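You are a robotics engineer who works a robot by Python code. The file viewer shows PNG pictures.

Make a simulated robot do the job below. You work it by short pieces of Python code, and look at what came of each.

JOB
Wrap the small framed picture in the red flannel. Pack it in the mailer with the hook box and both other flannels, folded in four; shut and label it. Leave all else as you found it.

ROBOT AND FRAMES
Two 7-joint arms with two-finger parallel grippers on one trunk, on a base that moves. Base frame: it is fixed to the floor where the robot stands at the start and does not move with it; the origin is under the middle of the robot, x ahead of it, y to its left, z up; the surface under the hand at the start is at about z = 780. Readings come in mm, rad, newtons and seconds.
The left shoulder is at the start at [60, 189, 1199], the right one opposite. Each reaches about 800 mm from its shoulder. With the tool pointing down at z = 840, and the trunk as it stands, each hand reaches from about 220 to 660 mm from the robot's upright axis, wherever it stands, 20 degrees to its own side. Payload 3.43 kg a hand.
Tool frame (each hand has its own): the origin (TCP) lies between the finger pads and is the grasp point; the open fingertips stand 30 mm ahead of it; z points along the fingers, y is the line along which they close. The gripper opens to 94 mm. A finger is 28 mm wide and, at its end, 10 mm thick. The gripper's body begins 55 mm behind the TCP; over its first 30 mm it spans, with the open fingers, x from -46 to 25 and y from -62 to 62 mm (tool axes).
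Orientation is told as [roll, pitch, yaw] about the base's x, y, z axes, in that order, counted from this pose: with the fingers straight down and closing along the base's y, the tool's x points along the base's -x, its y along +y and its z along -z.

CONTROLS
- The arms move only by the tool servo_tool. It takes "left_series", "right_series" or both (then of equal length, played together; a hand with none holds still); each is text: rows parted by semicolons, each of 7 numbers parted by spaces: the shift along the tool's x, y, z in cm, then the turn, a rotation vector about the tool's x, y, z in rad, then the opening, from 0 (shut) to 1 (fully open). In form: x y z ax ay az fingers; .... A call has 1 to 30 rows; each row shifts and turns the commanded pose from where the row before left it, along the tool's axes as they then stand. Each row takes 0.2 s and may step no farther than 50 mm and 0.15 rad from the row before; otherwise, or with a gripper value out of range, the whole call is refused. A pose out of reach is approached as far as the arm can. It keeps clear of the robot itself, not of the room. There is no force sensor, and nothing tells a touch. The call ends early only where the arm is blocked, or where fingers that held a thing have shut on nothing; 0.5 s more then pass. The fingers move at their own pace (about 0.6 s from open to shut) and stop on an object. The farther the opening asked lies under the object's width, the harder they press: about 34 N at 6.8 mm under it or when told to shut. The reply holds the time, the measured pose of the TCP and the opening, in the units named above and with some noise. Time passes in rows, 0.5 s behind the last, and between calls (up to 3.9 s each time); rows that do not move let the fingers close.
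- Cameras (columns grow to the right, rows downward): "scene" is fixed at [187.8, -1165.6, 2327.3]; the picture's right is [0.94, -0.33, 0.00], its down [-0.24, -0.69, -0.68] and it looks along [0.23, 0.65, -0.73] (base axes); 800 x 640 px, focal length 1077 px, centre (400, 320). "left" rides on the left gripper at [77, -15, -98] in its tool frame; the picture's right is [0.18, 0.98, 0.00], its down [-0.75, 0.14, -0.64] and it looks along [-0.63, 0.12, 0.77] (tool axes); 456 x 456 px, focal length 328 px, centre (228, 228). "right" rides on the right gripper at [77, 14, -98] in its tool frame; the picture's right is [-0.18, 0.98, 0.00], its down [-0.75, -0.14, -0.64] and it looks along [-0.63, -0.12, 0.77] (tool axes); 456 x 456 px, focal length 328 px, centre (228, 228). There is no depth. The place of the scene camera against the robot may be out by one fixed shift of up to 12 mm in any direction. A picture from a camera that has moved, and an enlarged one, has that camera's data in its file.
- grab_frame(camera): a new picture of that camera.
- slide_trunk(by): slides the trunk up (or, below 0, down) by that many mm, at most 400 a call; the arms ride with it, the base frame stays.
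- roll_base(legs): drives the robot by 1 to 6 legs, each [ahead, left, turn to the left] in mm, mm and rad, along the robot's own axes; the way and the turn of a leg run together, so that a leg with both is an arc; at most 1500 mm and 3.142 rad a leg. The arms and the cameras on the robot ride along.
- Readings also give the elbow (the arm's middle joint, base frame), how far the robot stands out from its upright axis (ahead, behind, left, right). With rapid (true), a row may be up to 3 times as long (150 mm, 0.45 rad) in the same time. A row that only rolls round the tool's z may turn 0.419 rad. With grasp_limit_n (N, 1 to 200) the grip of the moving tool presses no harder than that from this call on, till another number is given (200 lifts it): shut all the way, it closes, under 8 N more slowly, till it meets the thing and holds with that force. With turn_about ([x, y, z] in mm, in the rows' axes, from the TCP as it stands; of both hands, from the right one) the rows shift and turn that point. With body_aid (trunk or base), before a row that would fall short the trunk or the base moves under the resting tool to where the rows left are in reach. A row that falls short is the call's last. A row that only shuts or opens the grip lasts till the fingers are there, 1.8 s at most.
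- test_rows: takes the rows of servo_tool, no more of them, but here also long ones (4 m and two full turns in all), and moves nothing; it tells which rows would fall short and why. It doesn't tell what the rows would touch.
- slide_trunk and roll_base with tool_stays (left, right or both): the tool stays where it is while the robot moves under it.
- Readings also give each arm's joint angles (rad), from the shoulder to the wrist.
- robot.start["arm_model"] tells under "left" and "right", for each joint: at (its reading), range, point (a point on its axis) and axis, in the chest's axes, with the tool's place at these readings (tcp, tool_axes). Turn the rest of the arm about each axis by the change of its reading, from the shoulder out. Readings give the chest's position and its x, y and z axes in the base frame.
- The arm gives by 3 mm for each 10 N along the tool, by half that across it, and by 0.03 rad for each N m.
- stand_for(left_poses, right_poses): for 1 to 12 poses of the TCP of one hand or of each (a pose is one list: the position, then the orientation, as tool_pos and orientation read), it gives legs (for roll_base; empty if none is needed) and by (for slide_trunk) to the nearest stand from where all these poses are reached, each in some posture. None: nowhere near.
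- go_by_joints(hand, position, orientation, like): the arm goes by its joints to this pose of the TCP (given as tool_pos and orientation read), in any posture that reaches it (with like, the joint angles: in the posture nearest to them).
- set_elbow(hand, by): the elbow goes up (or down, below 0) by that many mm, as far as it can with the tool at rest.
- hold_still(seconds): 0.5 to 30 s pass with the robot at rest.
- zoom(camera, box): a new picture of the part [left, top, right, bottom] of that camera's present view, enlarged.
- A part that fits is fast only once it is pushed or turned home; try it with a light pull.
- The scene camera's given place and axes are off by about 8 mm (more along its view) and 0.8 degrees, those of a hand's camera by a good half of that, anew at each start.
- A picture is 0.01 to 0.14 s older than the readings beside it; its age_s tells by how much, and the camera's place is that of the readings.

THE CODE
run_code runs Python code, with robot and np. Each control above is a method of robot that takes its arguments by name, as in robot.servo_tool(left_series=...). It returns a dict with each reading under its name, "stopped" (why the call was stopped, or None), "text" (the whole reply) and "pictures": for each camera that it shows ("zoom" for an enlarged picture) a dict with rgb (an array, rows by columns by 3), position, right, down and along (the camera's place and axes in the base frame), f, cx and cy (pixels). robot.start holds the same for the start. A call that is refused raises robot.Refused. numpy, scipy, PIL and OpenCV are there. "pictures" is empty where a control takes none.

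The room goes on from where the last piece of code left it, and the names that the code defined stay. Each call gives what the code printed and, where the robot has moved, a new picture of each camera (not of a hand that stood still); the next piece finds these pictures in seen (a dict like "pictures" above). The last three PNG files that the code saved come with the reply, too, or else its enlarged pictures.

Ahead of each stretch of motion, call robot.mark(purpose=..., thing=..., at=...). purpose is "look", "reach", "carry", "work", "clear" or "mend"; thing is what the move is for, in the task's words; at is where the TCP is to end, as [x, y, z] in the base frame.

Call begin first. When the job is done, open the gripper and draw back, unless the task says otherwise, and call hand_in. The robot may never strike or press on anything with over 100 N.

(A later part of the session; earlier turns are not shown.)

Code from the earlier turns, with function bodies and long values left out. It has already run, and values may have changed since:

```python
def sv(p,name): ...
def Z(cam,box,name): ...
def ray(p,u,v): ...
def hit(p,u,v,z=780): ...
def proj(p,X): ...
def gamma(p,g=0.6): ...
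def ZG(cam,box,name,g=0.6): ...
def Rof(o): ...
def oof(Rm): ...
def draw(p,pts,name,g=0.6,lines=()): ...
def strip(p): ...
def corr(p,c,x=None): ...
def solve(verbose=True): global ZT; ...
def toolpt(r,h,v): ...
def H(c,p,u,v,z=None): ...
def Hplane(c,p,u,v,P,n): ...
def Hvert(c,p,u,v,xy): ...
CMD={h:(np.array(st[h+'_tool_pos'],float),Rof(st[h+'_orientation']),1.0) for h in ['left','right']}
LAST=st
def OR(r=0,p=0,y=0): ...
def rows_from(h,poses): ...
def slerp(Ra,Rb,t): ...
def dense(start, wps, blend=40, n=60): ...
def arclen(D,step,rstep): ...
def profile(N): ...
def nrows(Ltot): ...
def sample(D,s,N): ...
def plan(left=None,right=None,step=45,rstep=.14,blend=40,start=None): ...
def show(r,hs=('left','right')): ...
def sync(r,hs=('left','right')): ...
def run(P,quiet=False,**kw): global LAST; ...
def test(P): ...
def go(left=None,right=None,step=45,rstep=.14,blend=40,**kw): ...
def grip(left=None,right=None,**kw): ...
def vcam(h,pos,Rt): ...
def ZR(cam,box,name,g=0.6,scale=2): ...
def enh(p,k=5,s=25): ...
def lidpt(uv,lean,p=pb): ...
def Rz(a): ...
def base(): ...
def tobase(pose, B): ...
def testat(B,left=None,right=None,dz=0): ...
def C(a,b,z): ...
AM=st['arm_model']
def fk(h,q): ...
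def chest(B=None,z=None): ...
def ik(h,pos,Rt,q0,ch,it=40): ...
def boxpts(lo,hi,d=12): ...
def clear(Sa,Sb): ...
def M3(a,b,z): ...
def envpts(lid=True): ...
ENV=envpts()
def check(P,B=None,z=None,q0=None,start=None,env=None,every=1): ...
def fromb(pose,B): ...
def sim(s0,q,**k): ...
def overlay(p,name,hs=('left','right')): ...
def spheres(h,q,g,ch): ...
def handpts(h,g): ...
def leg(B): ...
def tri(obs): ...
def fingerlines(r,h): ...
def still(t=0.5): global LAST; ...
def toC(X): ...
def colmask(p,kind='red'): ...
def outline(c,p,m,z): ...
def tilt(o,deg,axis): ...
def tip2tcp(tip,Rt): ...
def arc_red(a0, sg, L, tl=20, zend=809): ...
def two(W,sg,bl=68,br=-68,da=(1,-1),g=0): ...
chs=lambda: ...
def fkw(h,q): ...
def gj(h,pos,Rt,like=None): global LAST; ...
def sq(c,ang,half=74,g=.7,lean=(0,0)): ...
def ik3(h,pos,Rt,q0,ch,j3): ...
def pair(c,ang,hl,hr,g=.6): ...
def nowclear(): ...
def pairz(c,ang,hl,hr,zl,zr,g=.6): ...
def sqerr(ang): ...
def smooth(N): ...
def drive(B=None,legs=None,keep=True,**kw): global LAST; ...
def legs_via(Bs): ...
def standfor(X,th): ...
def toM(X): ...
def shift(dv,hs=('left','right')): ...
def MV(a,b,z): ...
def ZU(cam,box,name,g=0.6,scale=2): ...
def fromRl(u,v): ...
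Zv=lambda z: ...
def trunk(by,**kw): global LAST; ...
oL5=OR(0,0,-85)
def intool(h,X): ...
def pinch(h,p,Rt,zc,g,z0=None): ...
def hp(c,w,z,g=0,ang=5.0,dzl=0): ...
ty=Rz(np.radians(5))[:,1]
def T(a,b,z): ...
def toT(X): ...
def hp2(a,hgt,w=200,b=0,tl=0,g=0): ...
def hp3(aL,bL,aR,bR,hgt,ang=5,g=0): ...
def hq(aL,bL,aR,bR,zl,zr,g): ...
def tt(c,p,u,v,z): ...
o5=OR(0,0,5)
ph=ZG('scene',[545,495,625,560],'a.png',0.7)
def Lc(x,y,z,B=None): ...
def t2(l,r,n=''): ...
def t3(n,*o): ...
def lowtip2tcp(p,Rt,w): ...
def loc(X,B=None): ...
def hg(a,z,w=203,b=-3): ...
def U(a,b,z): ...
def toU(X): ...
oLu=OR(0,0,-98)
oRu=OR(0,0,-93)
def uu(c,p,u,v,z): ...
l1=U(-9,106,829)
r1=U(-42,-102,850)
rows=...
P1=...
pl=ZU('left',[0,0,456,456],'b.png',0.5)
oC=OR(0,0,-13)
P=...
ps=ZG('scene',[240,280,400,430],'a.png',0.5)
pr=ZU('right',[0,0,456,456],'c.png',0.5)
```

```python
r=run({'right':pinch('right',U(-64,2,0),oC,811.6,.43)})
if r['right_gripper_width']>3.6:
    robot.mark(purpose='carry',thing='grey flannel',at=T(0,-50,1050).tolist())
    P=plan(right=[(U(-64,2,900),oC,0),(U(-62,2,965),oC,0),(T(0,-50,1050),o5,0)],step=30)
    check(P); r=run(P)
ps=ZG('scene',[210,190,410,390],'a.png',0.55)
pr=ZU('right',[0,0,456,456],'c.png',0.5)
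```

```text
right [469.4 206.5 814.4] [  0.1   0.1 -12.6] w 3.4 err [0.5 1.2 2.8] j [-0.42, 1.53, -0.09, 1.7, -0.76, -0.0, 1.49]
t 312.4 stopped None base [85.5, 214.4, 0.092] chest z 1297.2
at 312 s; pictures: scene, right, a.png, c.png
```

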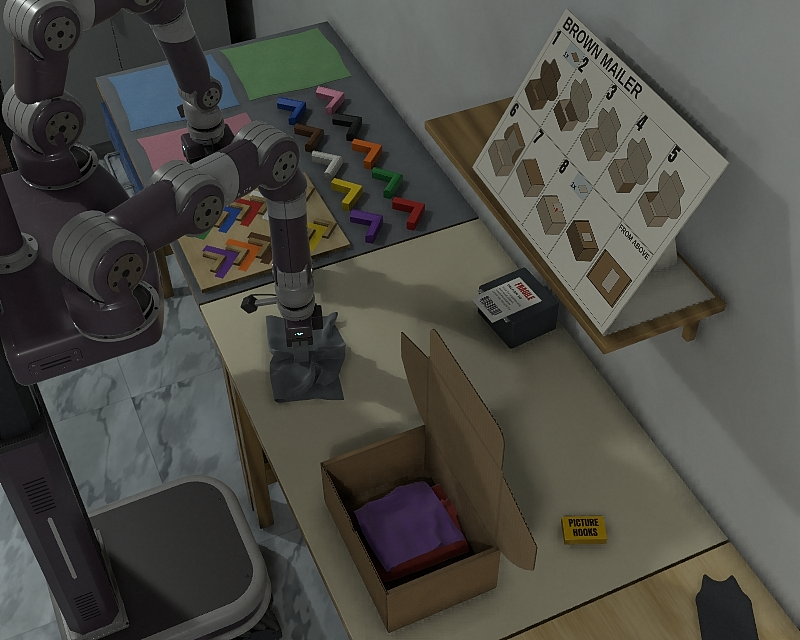

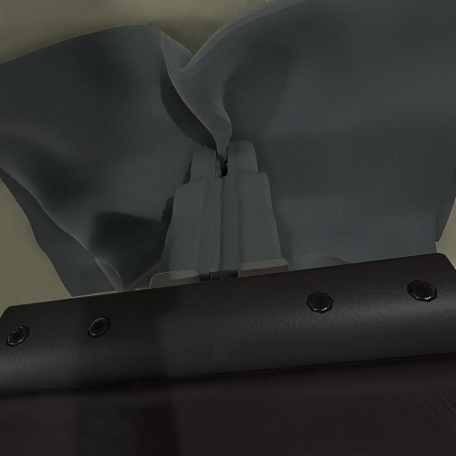

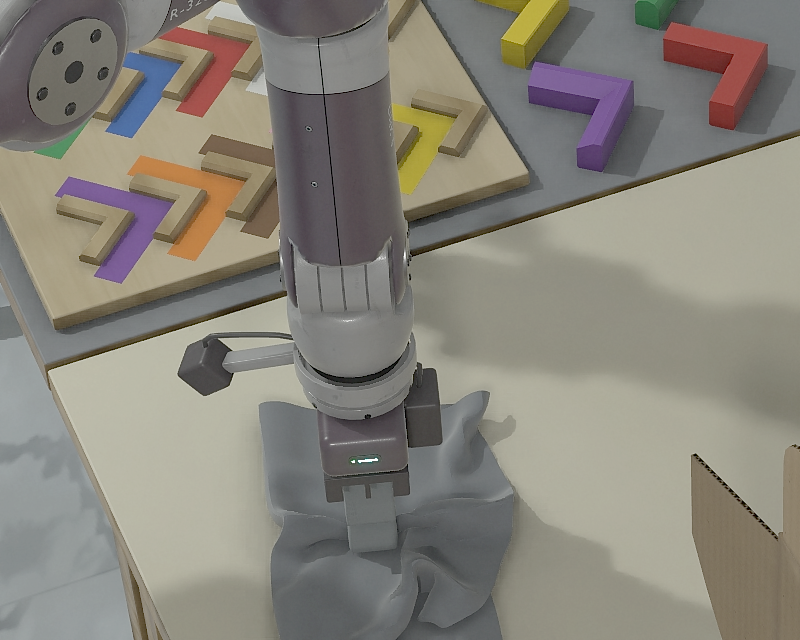

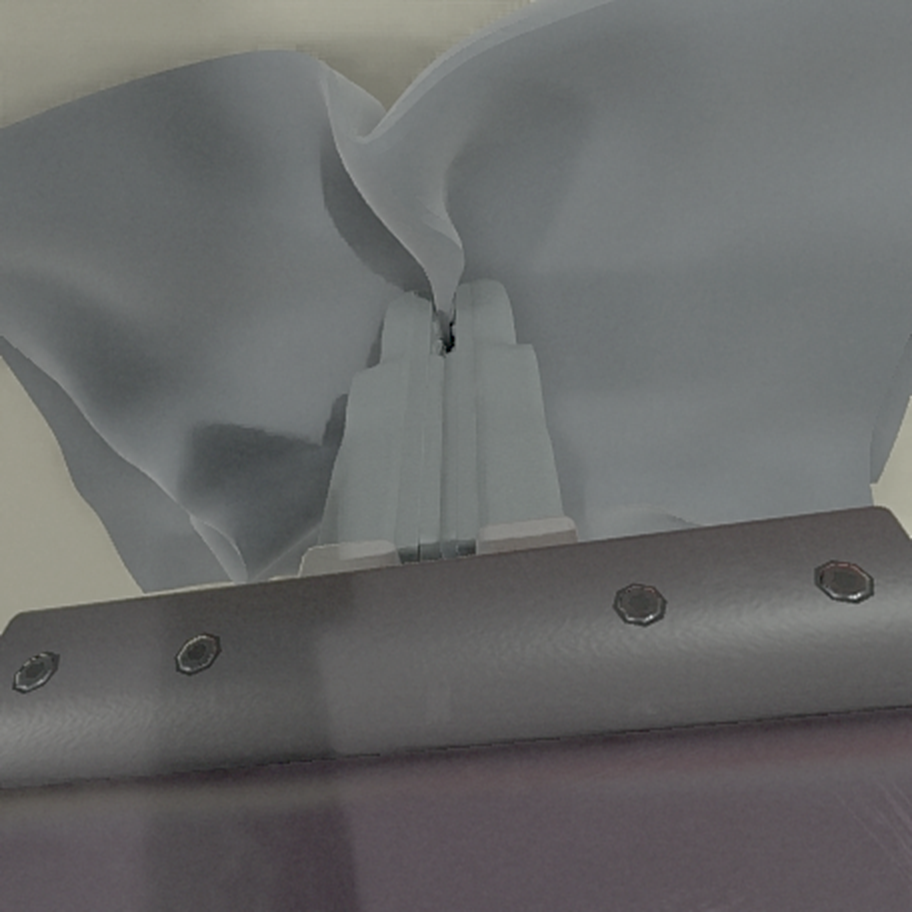

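```python
robot.mark(purpose='carry',thing='grey flannel',at=T(0,-50,1050).tolist())
r=go(right=[(U(-62,2,868),oC,0)],step=25)
ps=ZG('scene',[240,280,400,430],'a.png',0.5)
pr=ZU('right',[0,0,456,456],'c.png',0.5)
```

```text
right [466.4 203.9 867.2] [  0.2   0.3 -12.6] w 3.4 err [-4.5 -1.1 -0.8] j [-0.41, 1.39, -0.14, 1.9, -0.78, -0.01, 1.51]
t 313.8 stopped None base [85.5, 214.3, 0.092] chest z 1297.1
at 314 s; pictures: scene, right, a.png, c.png
```

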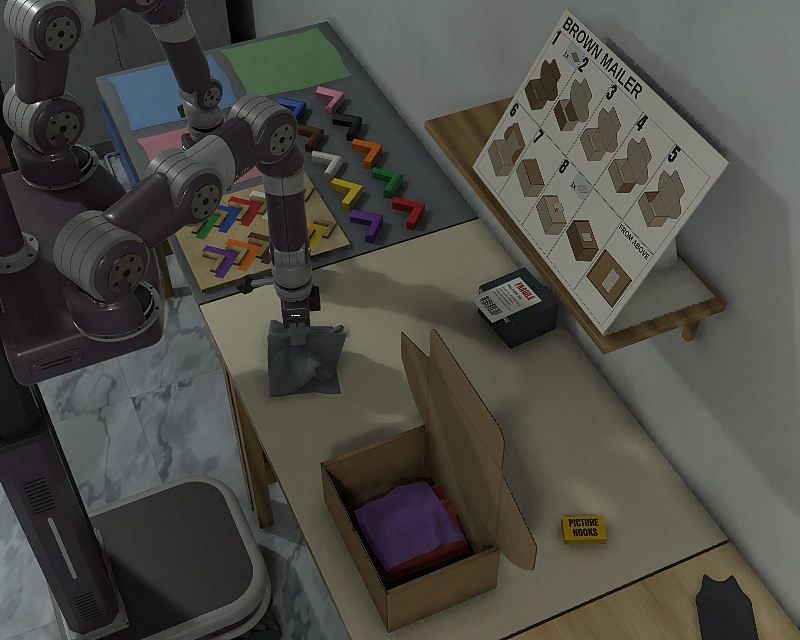

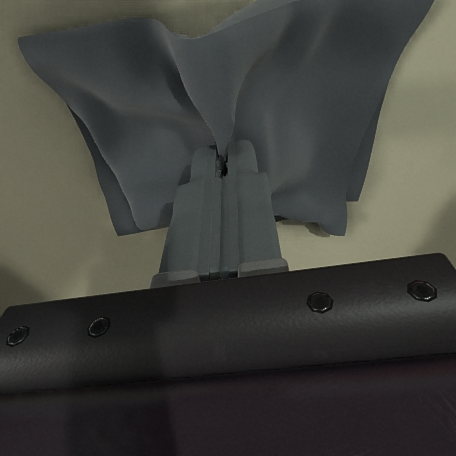

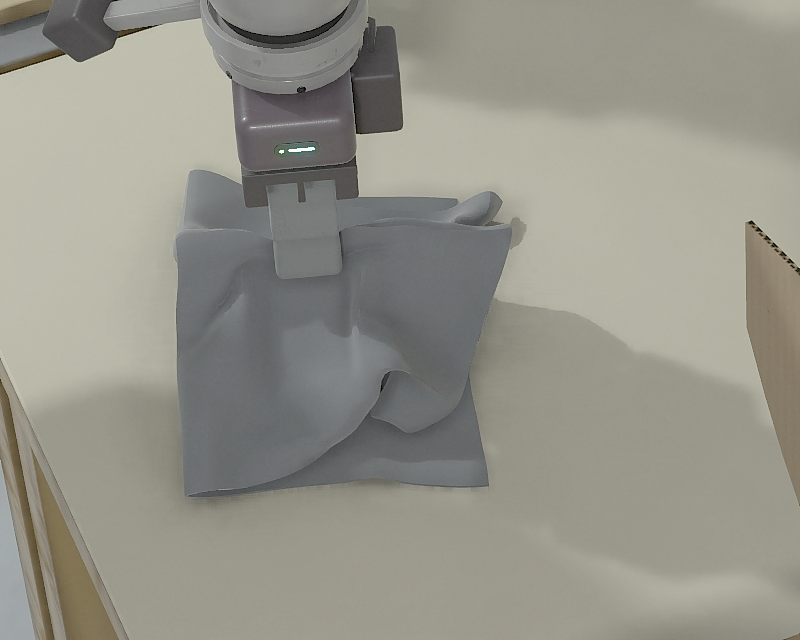

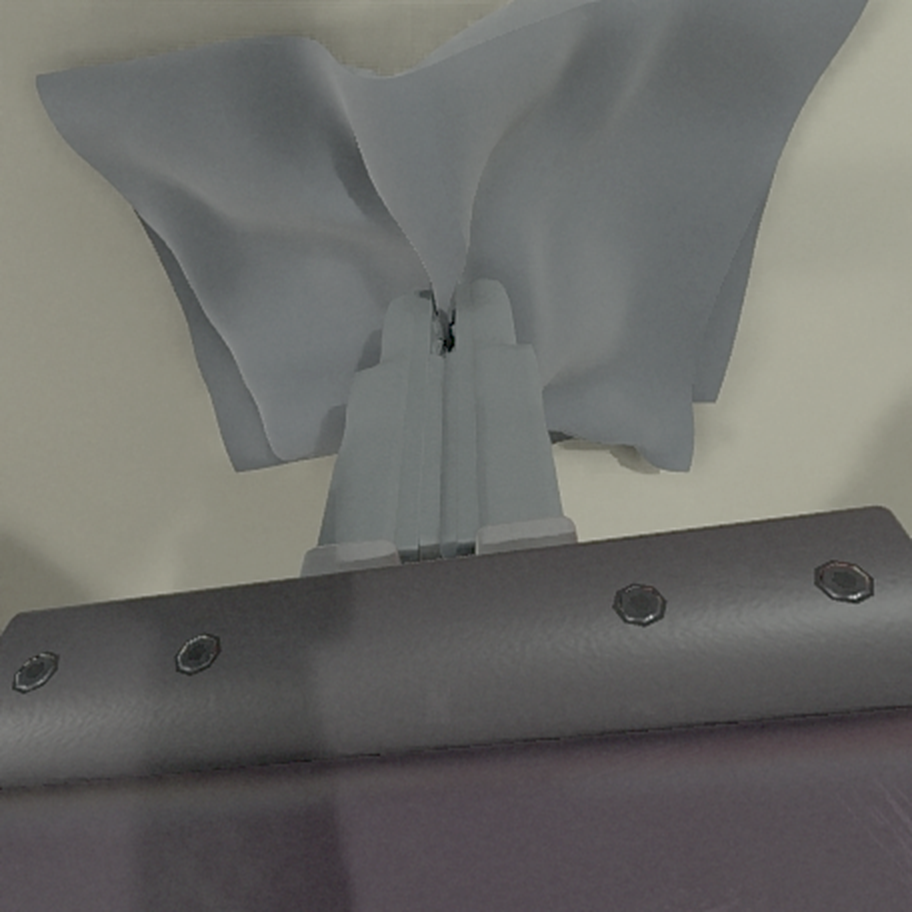

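```python
print('low FR',uu('scene',ps,488,486,784),uu('right',pr,235,470,784),'low FL',uu('right',pr,716,402,784),uu('scene',ps,457,199,784))
print('fold R',uu('scene',ps,185,494,786),uu('right',pr,38,77,786),'fold L',uu('scene',ps,190,173,788))
print(toU(LAST['right_tool_pos']))
p2=ZG('scene',[255,305,365,405],'a.png',0.45)
P=plan(right=[(U(-62,2,900),oC,0),(U(-62,2,965),oC,0),(T(0,-50,1050),o5,0)],step=30)
test(P)
```

```text
low FR [ -11. -103.] [ -8. -98.] low FL [ 7. 72.] [ 3. 72.]
fold R [-142.  -82.] [-136.  -84.] fold L [-117.  110.]
[-66.3   0.3 867.2]
8 rows: right hand would fall short: row 1, 2, 3, 4, 5, 6, 7 (row 1: the arm can't take that pose from this posture; short by 16.0 mm and 0.0 rad; another posture of the arm reaches the last pose; with body_aid the robot looks for a place from which the rows are in reach)
at 314 s; pictures: scene, a.png
```

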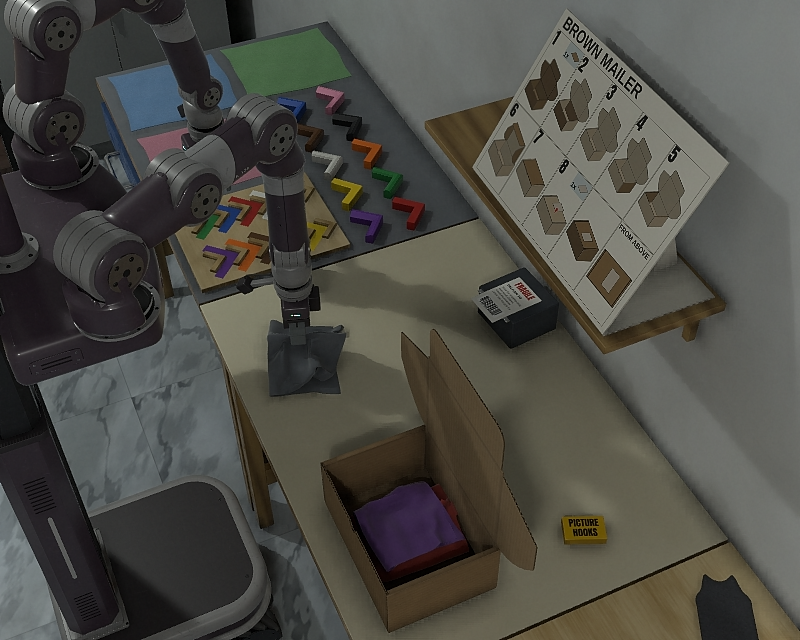

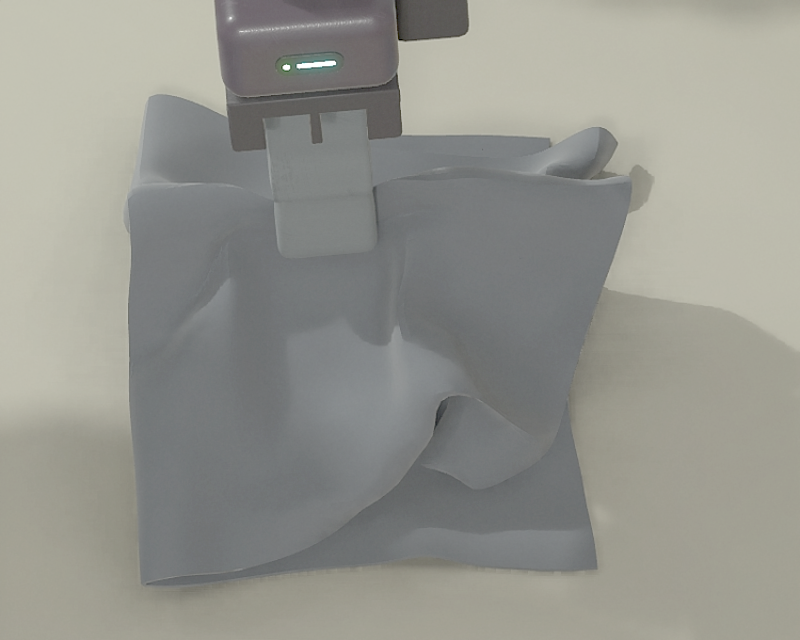

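```python
q0=np.array(LAST['right_joint angles']); ch=chest()
tgt=T(5,-45,1050)
q1,e=ik('right',tgt,o5,np.array([-0.4,0.6,0.35,1.7,0,0.45,0.45]),ch,it=100); print(q1.round(2),e)
for t in np.linspace(0,1,7):
    P_,A_,t_,Rm_=fk('right',q0+(q1-q0)*t); print(toU(ch[0]@t_+ch[1]).round(),np.degrees(oof(ch[0]@Rm_)).round())
print(np.array(AM['right']['range']))
```

```text
[-0.3  0.6  0.4  1.8  0.   0.4  0.3] 0.016404618737007107
[-65.   1. 869.] [  0.   0. -13.]
[-48.  -1. 900.] [ -1.  -2. -10.]
[-37.  -4. 932.] [-2. -3. -7.]
[-31.  -8. 964.] [-3. -3. -4.]
[-30. -11. 994.] [-3. -2. -1.]
[ -34.  -13. 1023.] [-2. -1.  2.]
[ -42.  -13. 1050.] [-0.  0.  5.]
[[-2.3  2.3]
 [-0.3  2.7]
 [-0.5  1.7]
 [ 0.   2.6]
 [-2.9  2.9]
 [-2.   1. ]
 [-3.   3. ]]
at 314 s; pictures: none, as the robot has not moved
```

```python
r=gj('right',tgt,o5,like=q1)
ps=ZG('scene',[210,190,410,390],'a.png',0.5)
pr=ZU('right',[0,0,456,456],'c.png',0.5)
```

```text
Traceback (most recent call last):
  File "code169", line 1, in <module>
    r=gj('right',tgt,o5,like=q1)
  File "code42", line 5, in gj
    r=robot.go_by_joints(hand=h,position=[float(x) for x in pos],orientation=[float(x) for x in oof(Rt)],**kw); LAST=r
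Refused: it found no way there; nothing moved
at 314 s; pictures: scene
```

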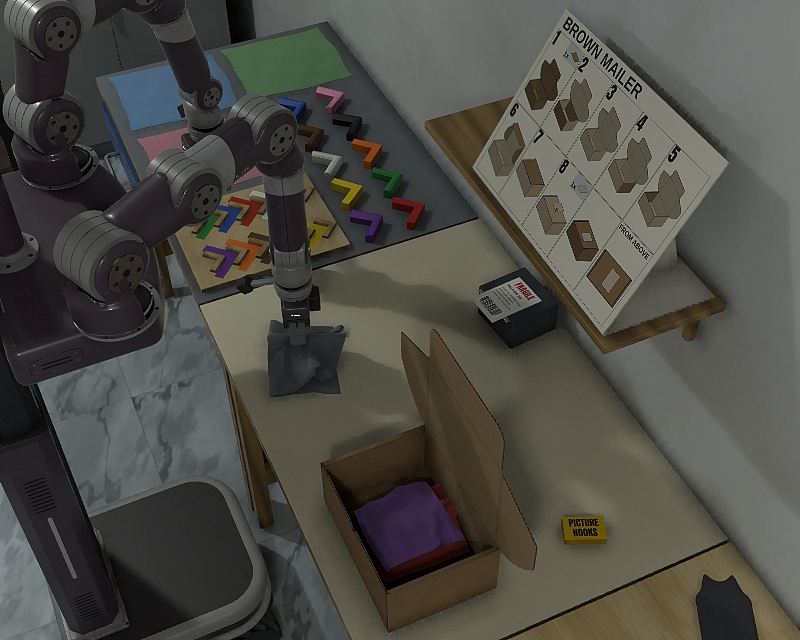

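```python
sync(LAST,['right'])
def tr(W,**k):
    P=plan(right=W,step=30,**k); idx=list(range(len(P['right'])))[:30]
    r=robot.test_rows(right_series=rows_from('right',[P['right'][i] for i in idx])); print(len(idx),r['text'][:230]); return P
p0=CMD['right'][0]
for d in ([0,0,100],[-25,0,100],[-20,-20,100],[0,-40,100],[0,40,100],[40,0,100],[40,40,100],[40,-40,100]):
    print(d,end=' '); tr([(p0+d,oC,0)])
for axn,axv in (('x',[1,0,0]),('y',[0,1,0])):
    for s in (-8,8):
        print(axn,s,end=' '); tr([(p0+[0,0,100],tilt(oC,s,axv),0)])
```

```text
[0, 0, 100] 5 right hand would fall short: row 1, 2, 3, 4 (row 1: the arm can't take that pose from this posture; short by 14.0 mm and 0.0 rad; another posture of the arm reaches the last pose; with body_aid the robot looks for a place from whi
[-25, 0, 100] 5 right hand would fall short: row 3, 4 (row 3: joint 7 at its end (1 is at the shoulder); short by 9.0 mm and 0.0 rad; another posture of the arm reaches the last pose; with body_aid the robot looks for a place from which the rows 
[-20, -20, 100] 5 right hand would fall short: row 4 (row 4: the arm can't take that pose from this posture; short by 9.0 mm and 0.0 rad; another posture of the arm reaches the last pose; with body_aid the robot looks for a place from which the row
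[0, -40, 100] 5 right hand would fall short: row 3, 4 (row 3: joint 7 at its end (1 is at the shoulder); short by 27.0 mm and 0.0 rad; another posture of the arm reaches the last pose; with body_aid the robot looks for a place from which the rows
[0, 40, 100] 5 right hand would fall short: row 1, 2, 3, 4, 5 (row 1: the arm can't take that pose from this posture; short by 16.0 mm and 0.0 rad; another posture of the arm reaches the last pose; with body_aid the robot looks for a place from 
[40, 0, 100] 5 right hand would fall short: row 1, 2, 3, 4, 5 (row 1: the arm can't take that pose from this posture; short by 16.0 mm and 0.0 rad; another posture of the arm reaches the last pose; with body_aid the robot looks for a place from 
[40, 40, 100] 5 right hand would fall short: row 1, 2, 3, 4, 5 (row 1: the arm can't take that pose from this posture; short by 18.0 mm and 0.0 rad; another posture of the arm reaches the last pose; with body_aid the robot looks for a place from 
[40, -40, 100] 5 right hand would fall short: row 1, 2, 3, 4, 5 (row 1: the arm can't take that pose from this posture; short by 17.0 mm and 0.0 rad; another posture of the arm reaches the last pose; with body_aid the robot looks for a place from 
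x -8 5 right hand would fall short: row 1 (row 1: the arm can't take that pose from this posture; short by 14.0 mm and 0.017 rad; another posture of the arm reaches the last pose; with body_aid the robot looks for a place from which the 
x 8 5 right hand would fall short: row 1 (row 1: the arm can't take that pose from this posture; short by 14.0 mm and 0.017 rad; another posture of the arm reaches the last pose; with body_aid the robot looks for a place from which the 
y -8 5 every row is in reach
y 8 5 right hand would fall short: row 1, 2, 3, 4, 5 (row 1: the arm can't take that pose from this posture; short by 14.0 mm and 0.017 rad; another posture of the arm reaches the last pose; with body_aid the robot looks for a place fro
at 314 s; pictures: scene
```

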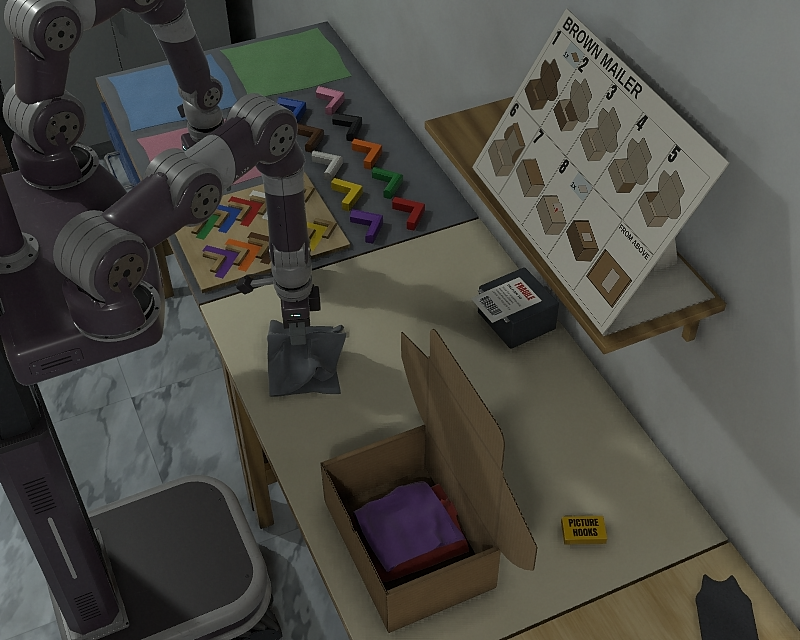

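```python
ya=Rz(np.radians(30))@np.array([0,1,0.])
for axv,nm in (([0,1,0],'y'),(ya,'armplane')):
  for s in (-8,-14):
    W=[(p0+[0,0,100],tilt(oC,s,axv),0),(T(0,-50,1050),o5,0),(M3(-112,330,1085),o5,0),(M3(-112,140,1088),o5,0),(M3(-92,-40,1078),o5,0),(M3(-87,-74,1020),o5,0),(M3(-87,-74,962),o5,0)]
    P=plan(right=W,step=34); print(nm,s,end=' '); 
    r=robot.test_rows(right_series=rows_from('right',P['right'][:30])); print(len(P['right']),r['text'][:250])
```

```text
y -8 25 every row is in reach
y -14 25 every row is in reach
armplane -8 25 every row is in reach
armplane -14 25 right hand would fall short: row 5, 6, 20, 21 (row 5: the arm can't take that pose from this posture; short by 8.0 mm and 0.035 rad; another posture of the arm reaches the last pose; with body_aid the robot looks for a place from which the rows are i
at 314 s; pictures: scene
```

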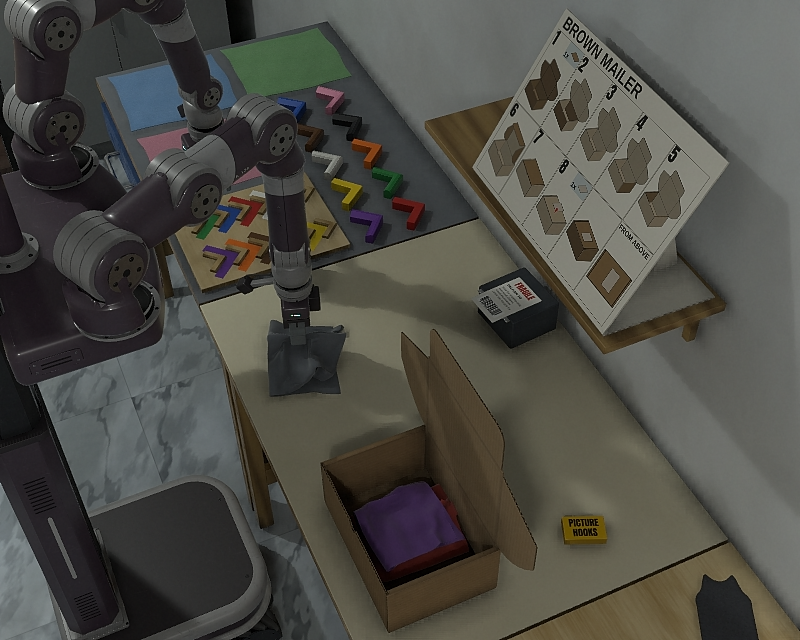

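```python
P=plan(right=[(p0+[0,0,100],tilt(oC,-10,[0,1,0]),0),(T(0,-50,1055),o5,0)],step=30)
test(P); r=run(P)
ps=ZG('scene',[210,190,410,390],'a.png',0.5)
pr=ZU('right',[0,0,456,456],'c.png',0.5)
```

```text
8 rows: every row is in reach
right [ 487.5  182.8 1055. ] [-0.1  0.   5. ] w 3.4 err [3.1 0.6 0. ] j [-0.34, 0.83, -0.16, 2.15, -0.0, 0.31, 0.35]
t 315.9 stopped None base [85.5, 214.3, 0.092] chest z 1297.6
at 317 s; pictures: scene, right, a.png, c.png
```

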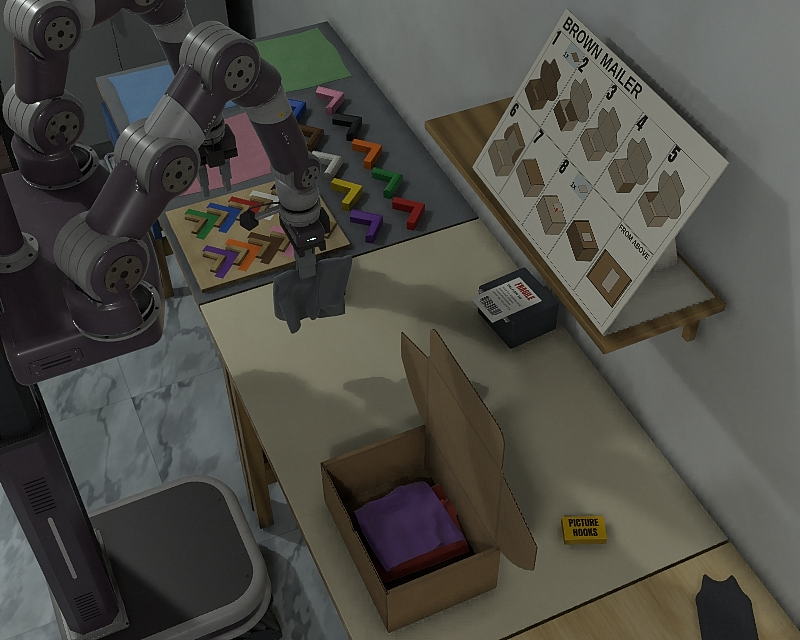

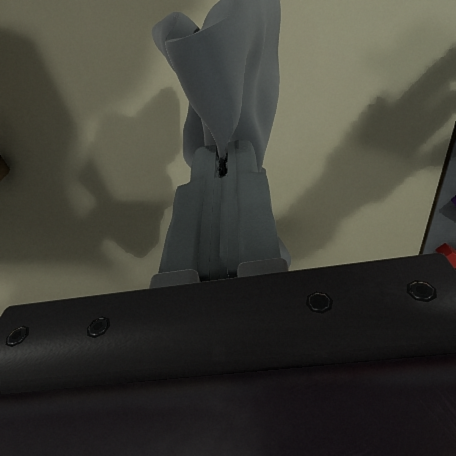

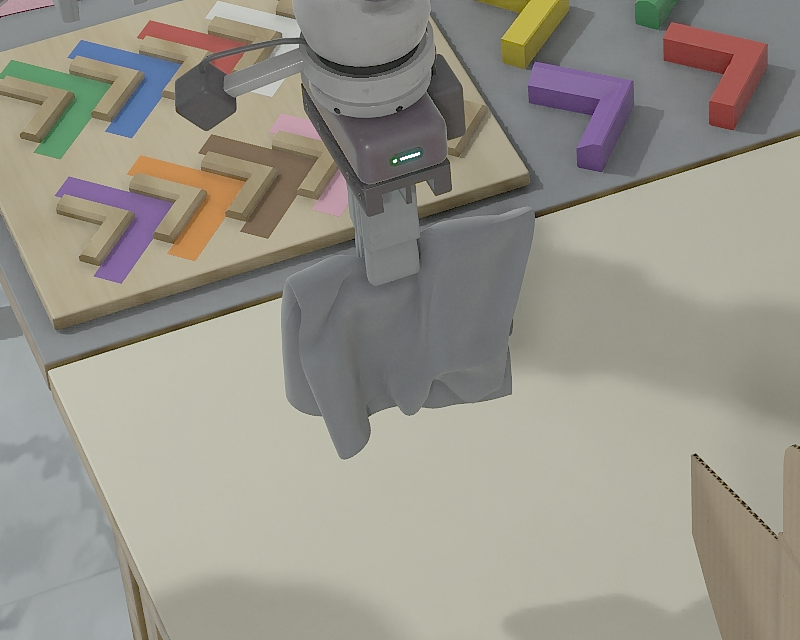

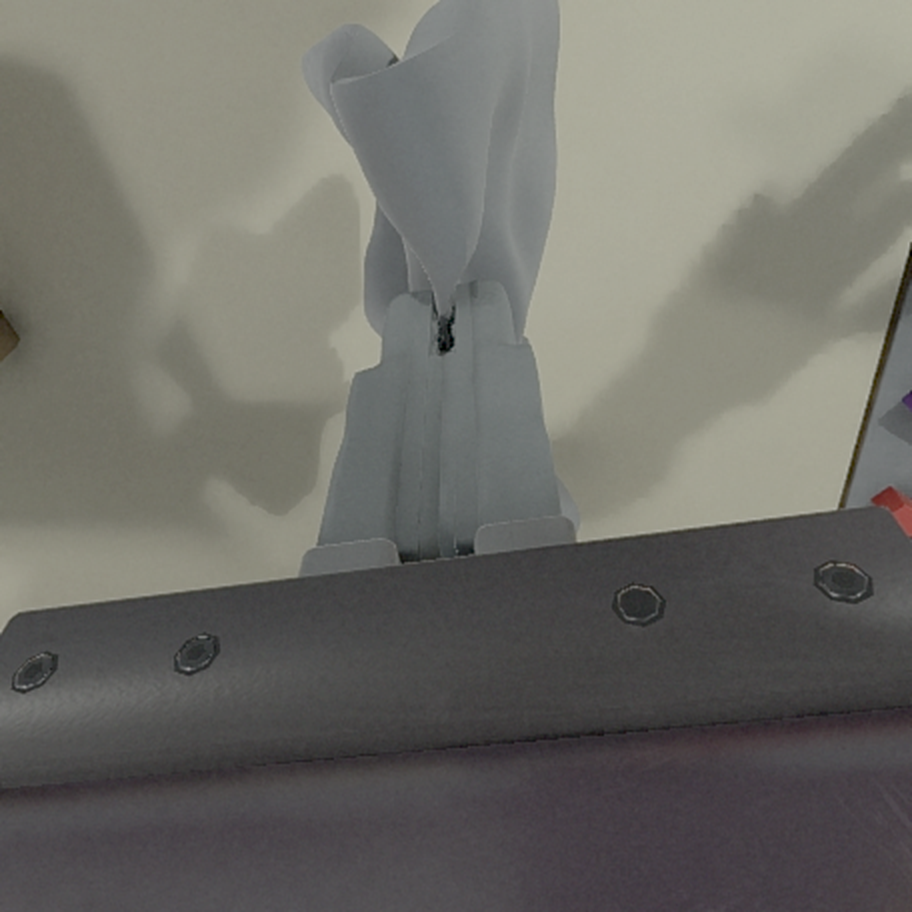

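```python
sync(LAST,['right'])
p2=ZG('scene',[265,245,365,345],'a.png',0.42)
p0=np.array(LAST['right_tool_pos'])
for n,(u,v) in dict(nearlow=(346,458),mid=(410,414),far=(511,394),fartop=(532,208),neartop=(285,280)).items():
    X=Hplane('scene',ps,u,v,p0-15*ty,ty); print(n,toT(X)-toT(p0))
```

```text
nearlow [ -45.2  -15.  -151.3]
mid [  -4.9  -15.  -132.8]
far [  56.8  -15.  -143.2]
fartop [ 75.6 -15.   -4.7]
neartop [-67.7 -15.   -1.4]
at 317 s; pictures: a.png
```

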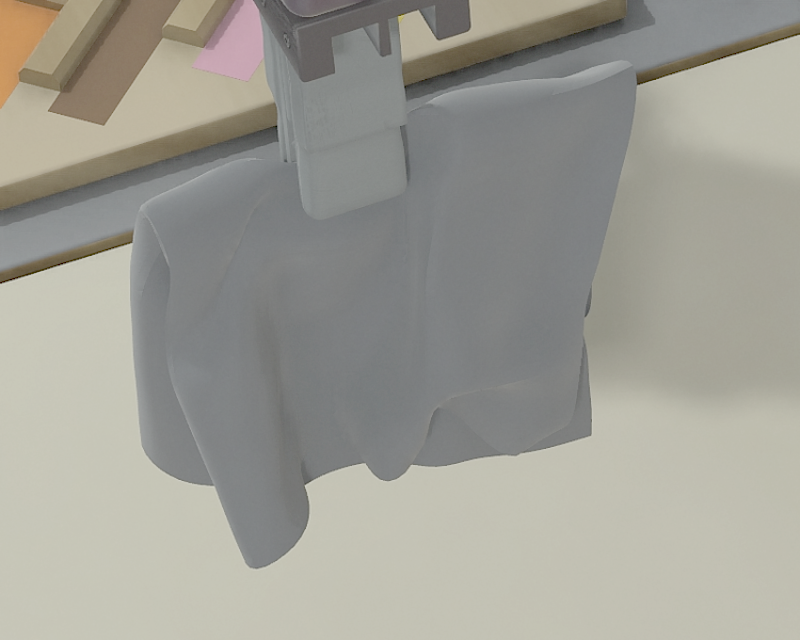

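```python
robot.mark(purpose='carry',thing='grey flannel into the mailer',at=M3(-93,-42,874).tolist())
W=[(M3(-118,310,1085),o5,0),(M3(-112,150,1086),o5,0),(M3(-95,92,1060),o5,0),(M3(-93,92,985),o5,0)]
Pa=plan(right=W,step=38,blend=30)
Pb=plan(right=[(M3(-93,66,961),o5,0),(M3(-93,16,923),o5,0),(M3(-93,-20,892),o5,0)],step=18,blend=15,start={'right':Pa['right'][-1]})
P={'right':Pa['right']+Pb['right']}
check(P); r=test(P)
if 'every row' in r['text']:
    r=run(P)
    pm=ZG('scene',[310,420,520,630],'a.png',0.45)
    pr=ZU('right',[0,0,456,456],'c.png',0.5)
```

```text
23 rows {'arms': (243, 0, 'elbow', 'elbow'), 'envright': (41, 22, 'wrist', 'lid'), 'lowright': (947, 22, 'body')}
23 rows: every row is in reach
right [ 516.9 -272.2  891.4] [-0.1  0.   5. ] w 3.4 err [-1.4  0.8 -0.6] j [0.8, 1.43, -0.11, 1.37, -0.0, 0.45, -0.79]
t 322.4 stopped None base [85.5, 214.3, 0.092] chest z 1297.8
at 322 s; pictures: scene, right, a.png, c.png
```

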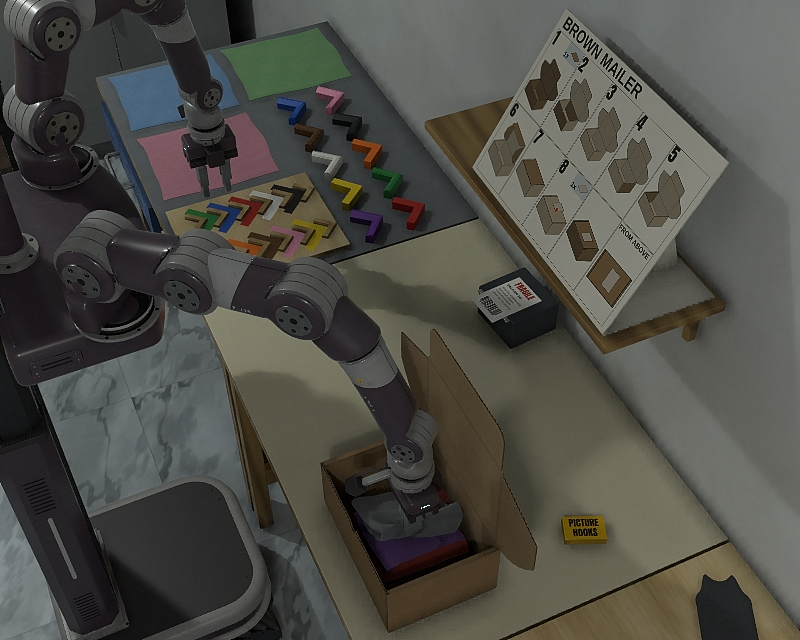

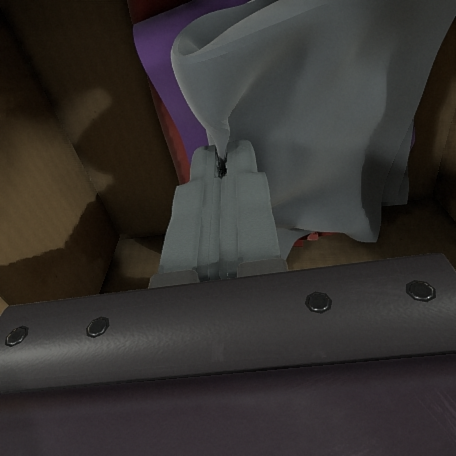

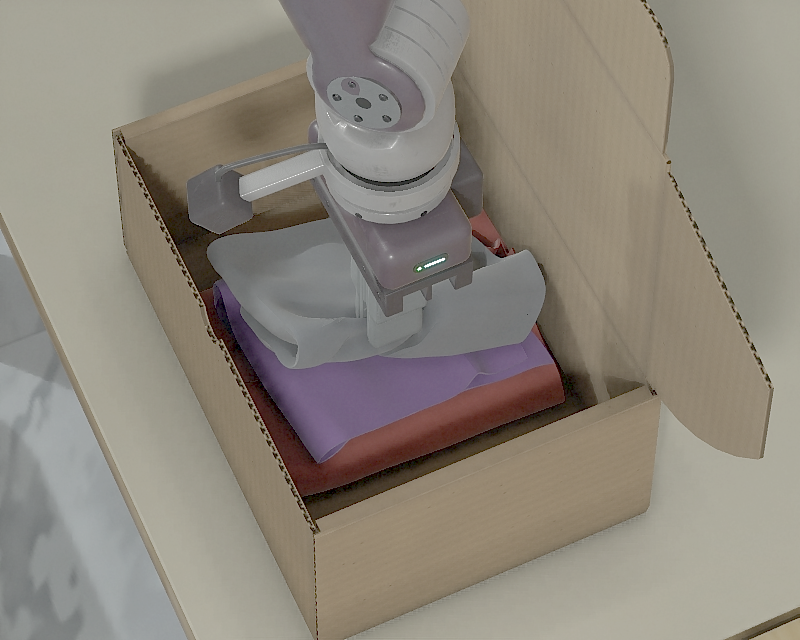

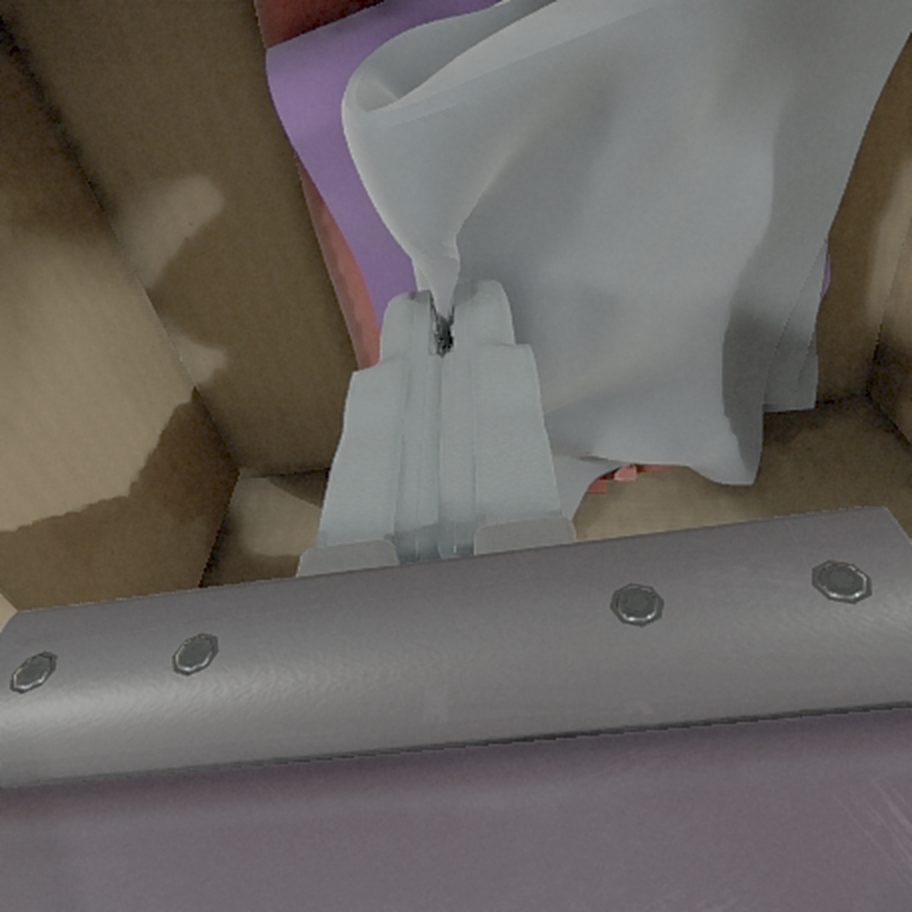

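```python
P=plan(right=[(M3(-95,-32,881),o5,0),(M3(-97,-42,874),o5,0)],step=12,blend=8)
pe=P['right'][-1][0]
P['right']+=[(pe,o5,.36),(pe+Zv(12),o5,.36)]
check(P); r=run(P,quiet=True)
robot.mark(purpose='clear',thing='grey flannel',at=M3(-110,30,1030).tolist())
r=go(right=[(M3(-98,-40,930),o5,.36),(M3(-110,30,1030),o5,.5)],step=40)
pm=ZG('scene',[310,420,520,630],'a.png',0.45)
pr=ZU('right',[0,0,456,456],'c.png',0.5)
```

```text
6 rows {'arms': (278, 5, 'upper1', 'upper1'), 'envright': (41, 0, 'wrist', 'lid'), 'lowright': (929, 3, 'body')}
right [ 496.4 -224.6 1030.5] [-0.1  0.3  5. ] w 45.4 err [-0.6  0.1  0.5] j [0.74, 0.94, -0.06, 1.8, -0.01, 0.46, -0.73]
t 326.0 stopped None base [85.5, 214.3, 0.092] chest z 1297.7
at 326 s; pictures: scene, right, a.png, c.png
```

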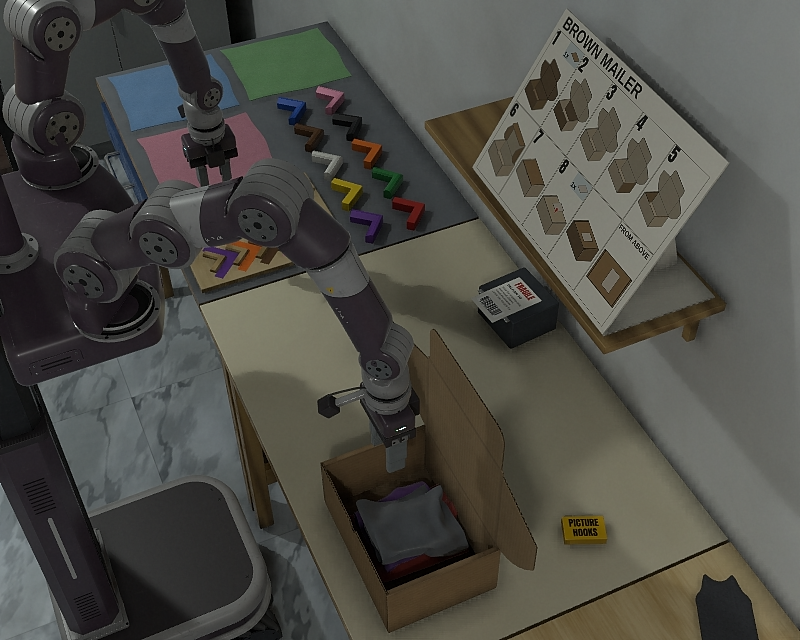

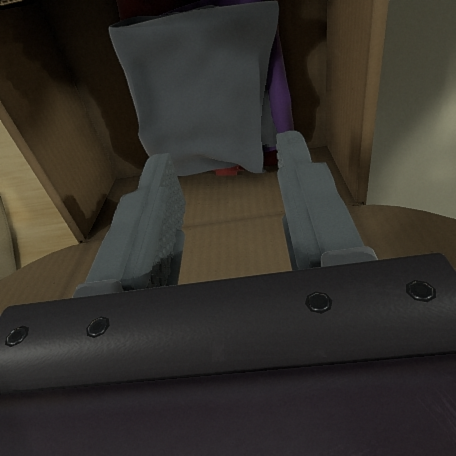

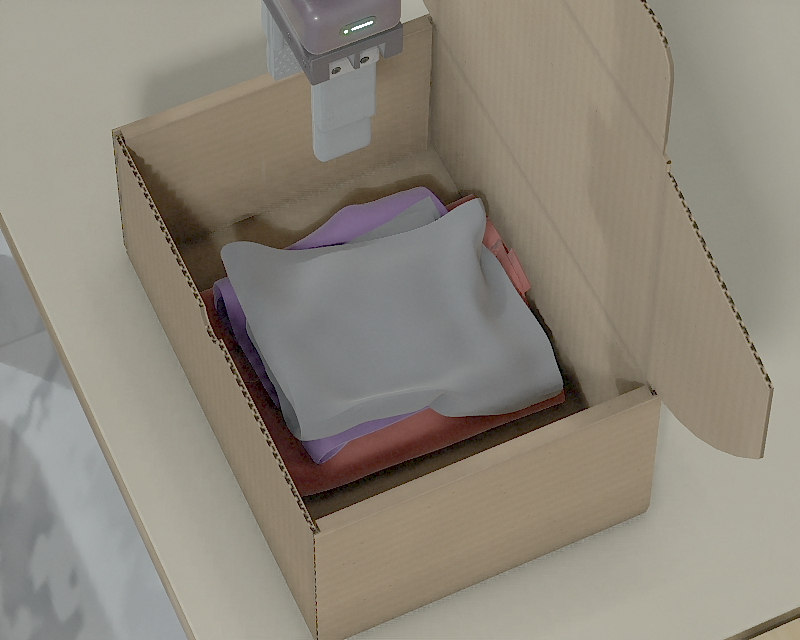

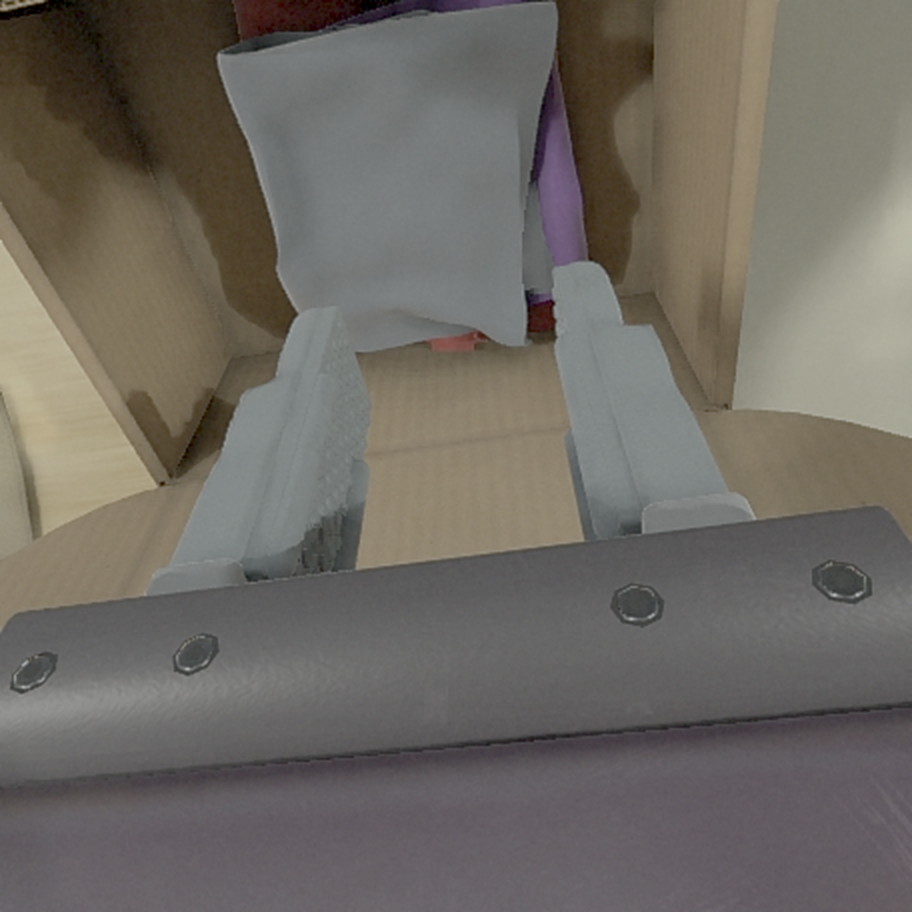

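```python
for n,a,b in (('near-left',(226,246),(555,4)),('far-left',(483,203),(524,344)),('near-right',(303,440),(220,55))):
    X,e=tri([('scene',pm,a),('right',pr,b)]); print(n,toM(X).round(),e)
HB=np.mean([H('scene',ph,u,v,798) for u,v in ((174,214),(582,207),(620,429),(205,437))],axis=0); print('HB',HB)
c=[H('scene',ph,u,v,798) for u,v in ((174,214),(582,207),(620,429),(205,437))]
print(np.linalg.norm(c[1]-c[0]),np.linalg.norm(c[2]-c[1]),np.degrees(np.arctan2(*(c[1]-c[0]+c[2]-c[3])[[1,0]])))
B2=np.array([260,-120,0.087]); oH=OR(0,0,-18.3)
lp=loc(HB,B2); print(lp)
Rt20=tilt(OR(0,0,-10),-22,Rz(0.09)[:,1])
P=plan(right=[(Lc(390,-400,1120),tilt(o5,-8,ty),.6),(Lc(430,-300,1215),Rt20,.75),(Lc(480,-262,1215),Rt20,.75)],step=42)
q=check(P); test(P); print(q)
B0=base()
for Ba,Bb in ((B0,np.array([100,80,.088])),(np.array([100,80,.088]),B2)):
  for t in np.linspace(0,1,6):
    ch=chest(Ba+(Bb-Ba)*t); print([round(clear(spheres(h,q[h],.75,ch),ENV)[0]) for h in q],end=' ')
```

```text
near-left [-152.   74.  846.] [1.0, 1.0]
far-left [ -9.  47. 834.] [1.1, 1.1]
near-right [-160.  -51.  842.] [0.5, 0.5]
HB [ 800.5 -331.4  798. ]
69.79750554662814 43.96116431101066 -18.5225694118792
[ 520.1 -257.6  798. ]
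9 rows {'arms': (278, 8, 'upper1', 'upper1'), 'envright': (45, 5, 'finger', 'lid'), 'lowright': (1102, 0, 'body')}
9 rows: every row is in reach
{'left': array([ 0.3,  0.3,  1. ,  1.6, -0. ,  0.2, -1.9]), 'right': array([ 0.2,  0.4, -0.2,  2.1,  0.2,  0.4, -0.1])}
[534, 82] [507, 57] [481, 35] [454, 24] [427, 24] [401, 24] [401, 24] [352, 29] [304, 51] [258, 77] [214, 102] [171, 113]
at 326 s; pictures: scene
```

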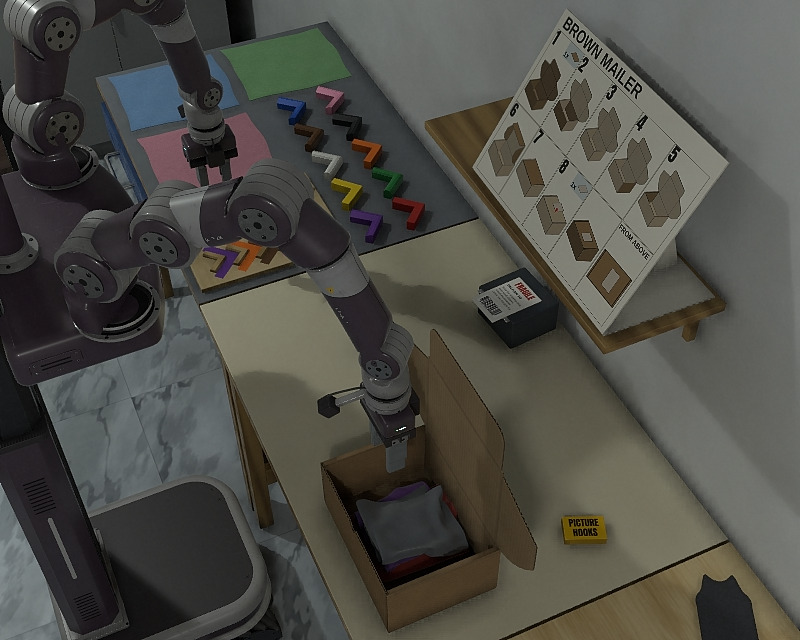

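```python
robot.mark(purpose='reach',thing='hook box',at=[800.5,-331.4,816])
B2=np.array([285,-120,0.087])
P=plan(right=[(Lc(390,-400,1125),tilt(o5,-8,ty),.6),(Lc(430,-300,1228),Rt20,.75),(Lc(478,-262,1230),Rt20,.75)],step=42)
r=test(P)
if 'every row' in r['text']:
    r=run(P,quiet=True)
    r=drive(legs=legs_via([(100,80,.088),B2]))
    sync(LAST,['left','right'])
    pr=ZU('right',[0,0,456,456],'c.png',0.6)
```

```text
10 rows: every row is in reach
left [ 600.6  202.6 1000. ] [ -0.1   0.1 -85.3] w 33.4 err [ 1.9 -2.3  0. ] j [0.34, 0.25, 1.05, 1.6, -0.01, 0.24, -1.91]
right [ 787.1 -333.9 1229.4] [  6.  -21.1 -11.3] w 71.4 err [ 2.9 -0.9 -0.6] j [0.21, 0.39, -0.12, 2.09, 0.2, 0.41, -0.11]
t 332.6 stopped None base [285.2, -113.5, 0.087] chest z 1297.7
at 333 s; pictures: scene, right, left, c.png
```

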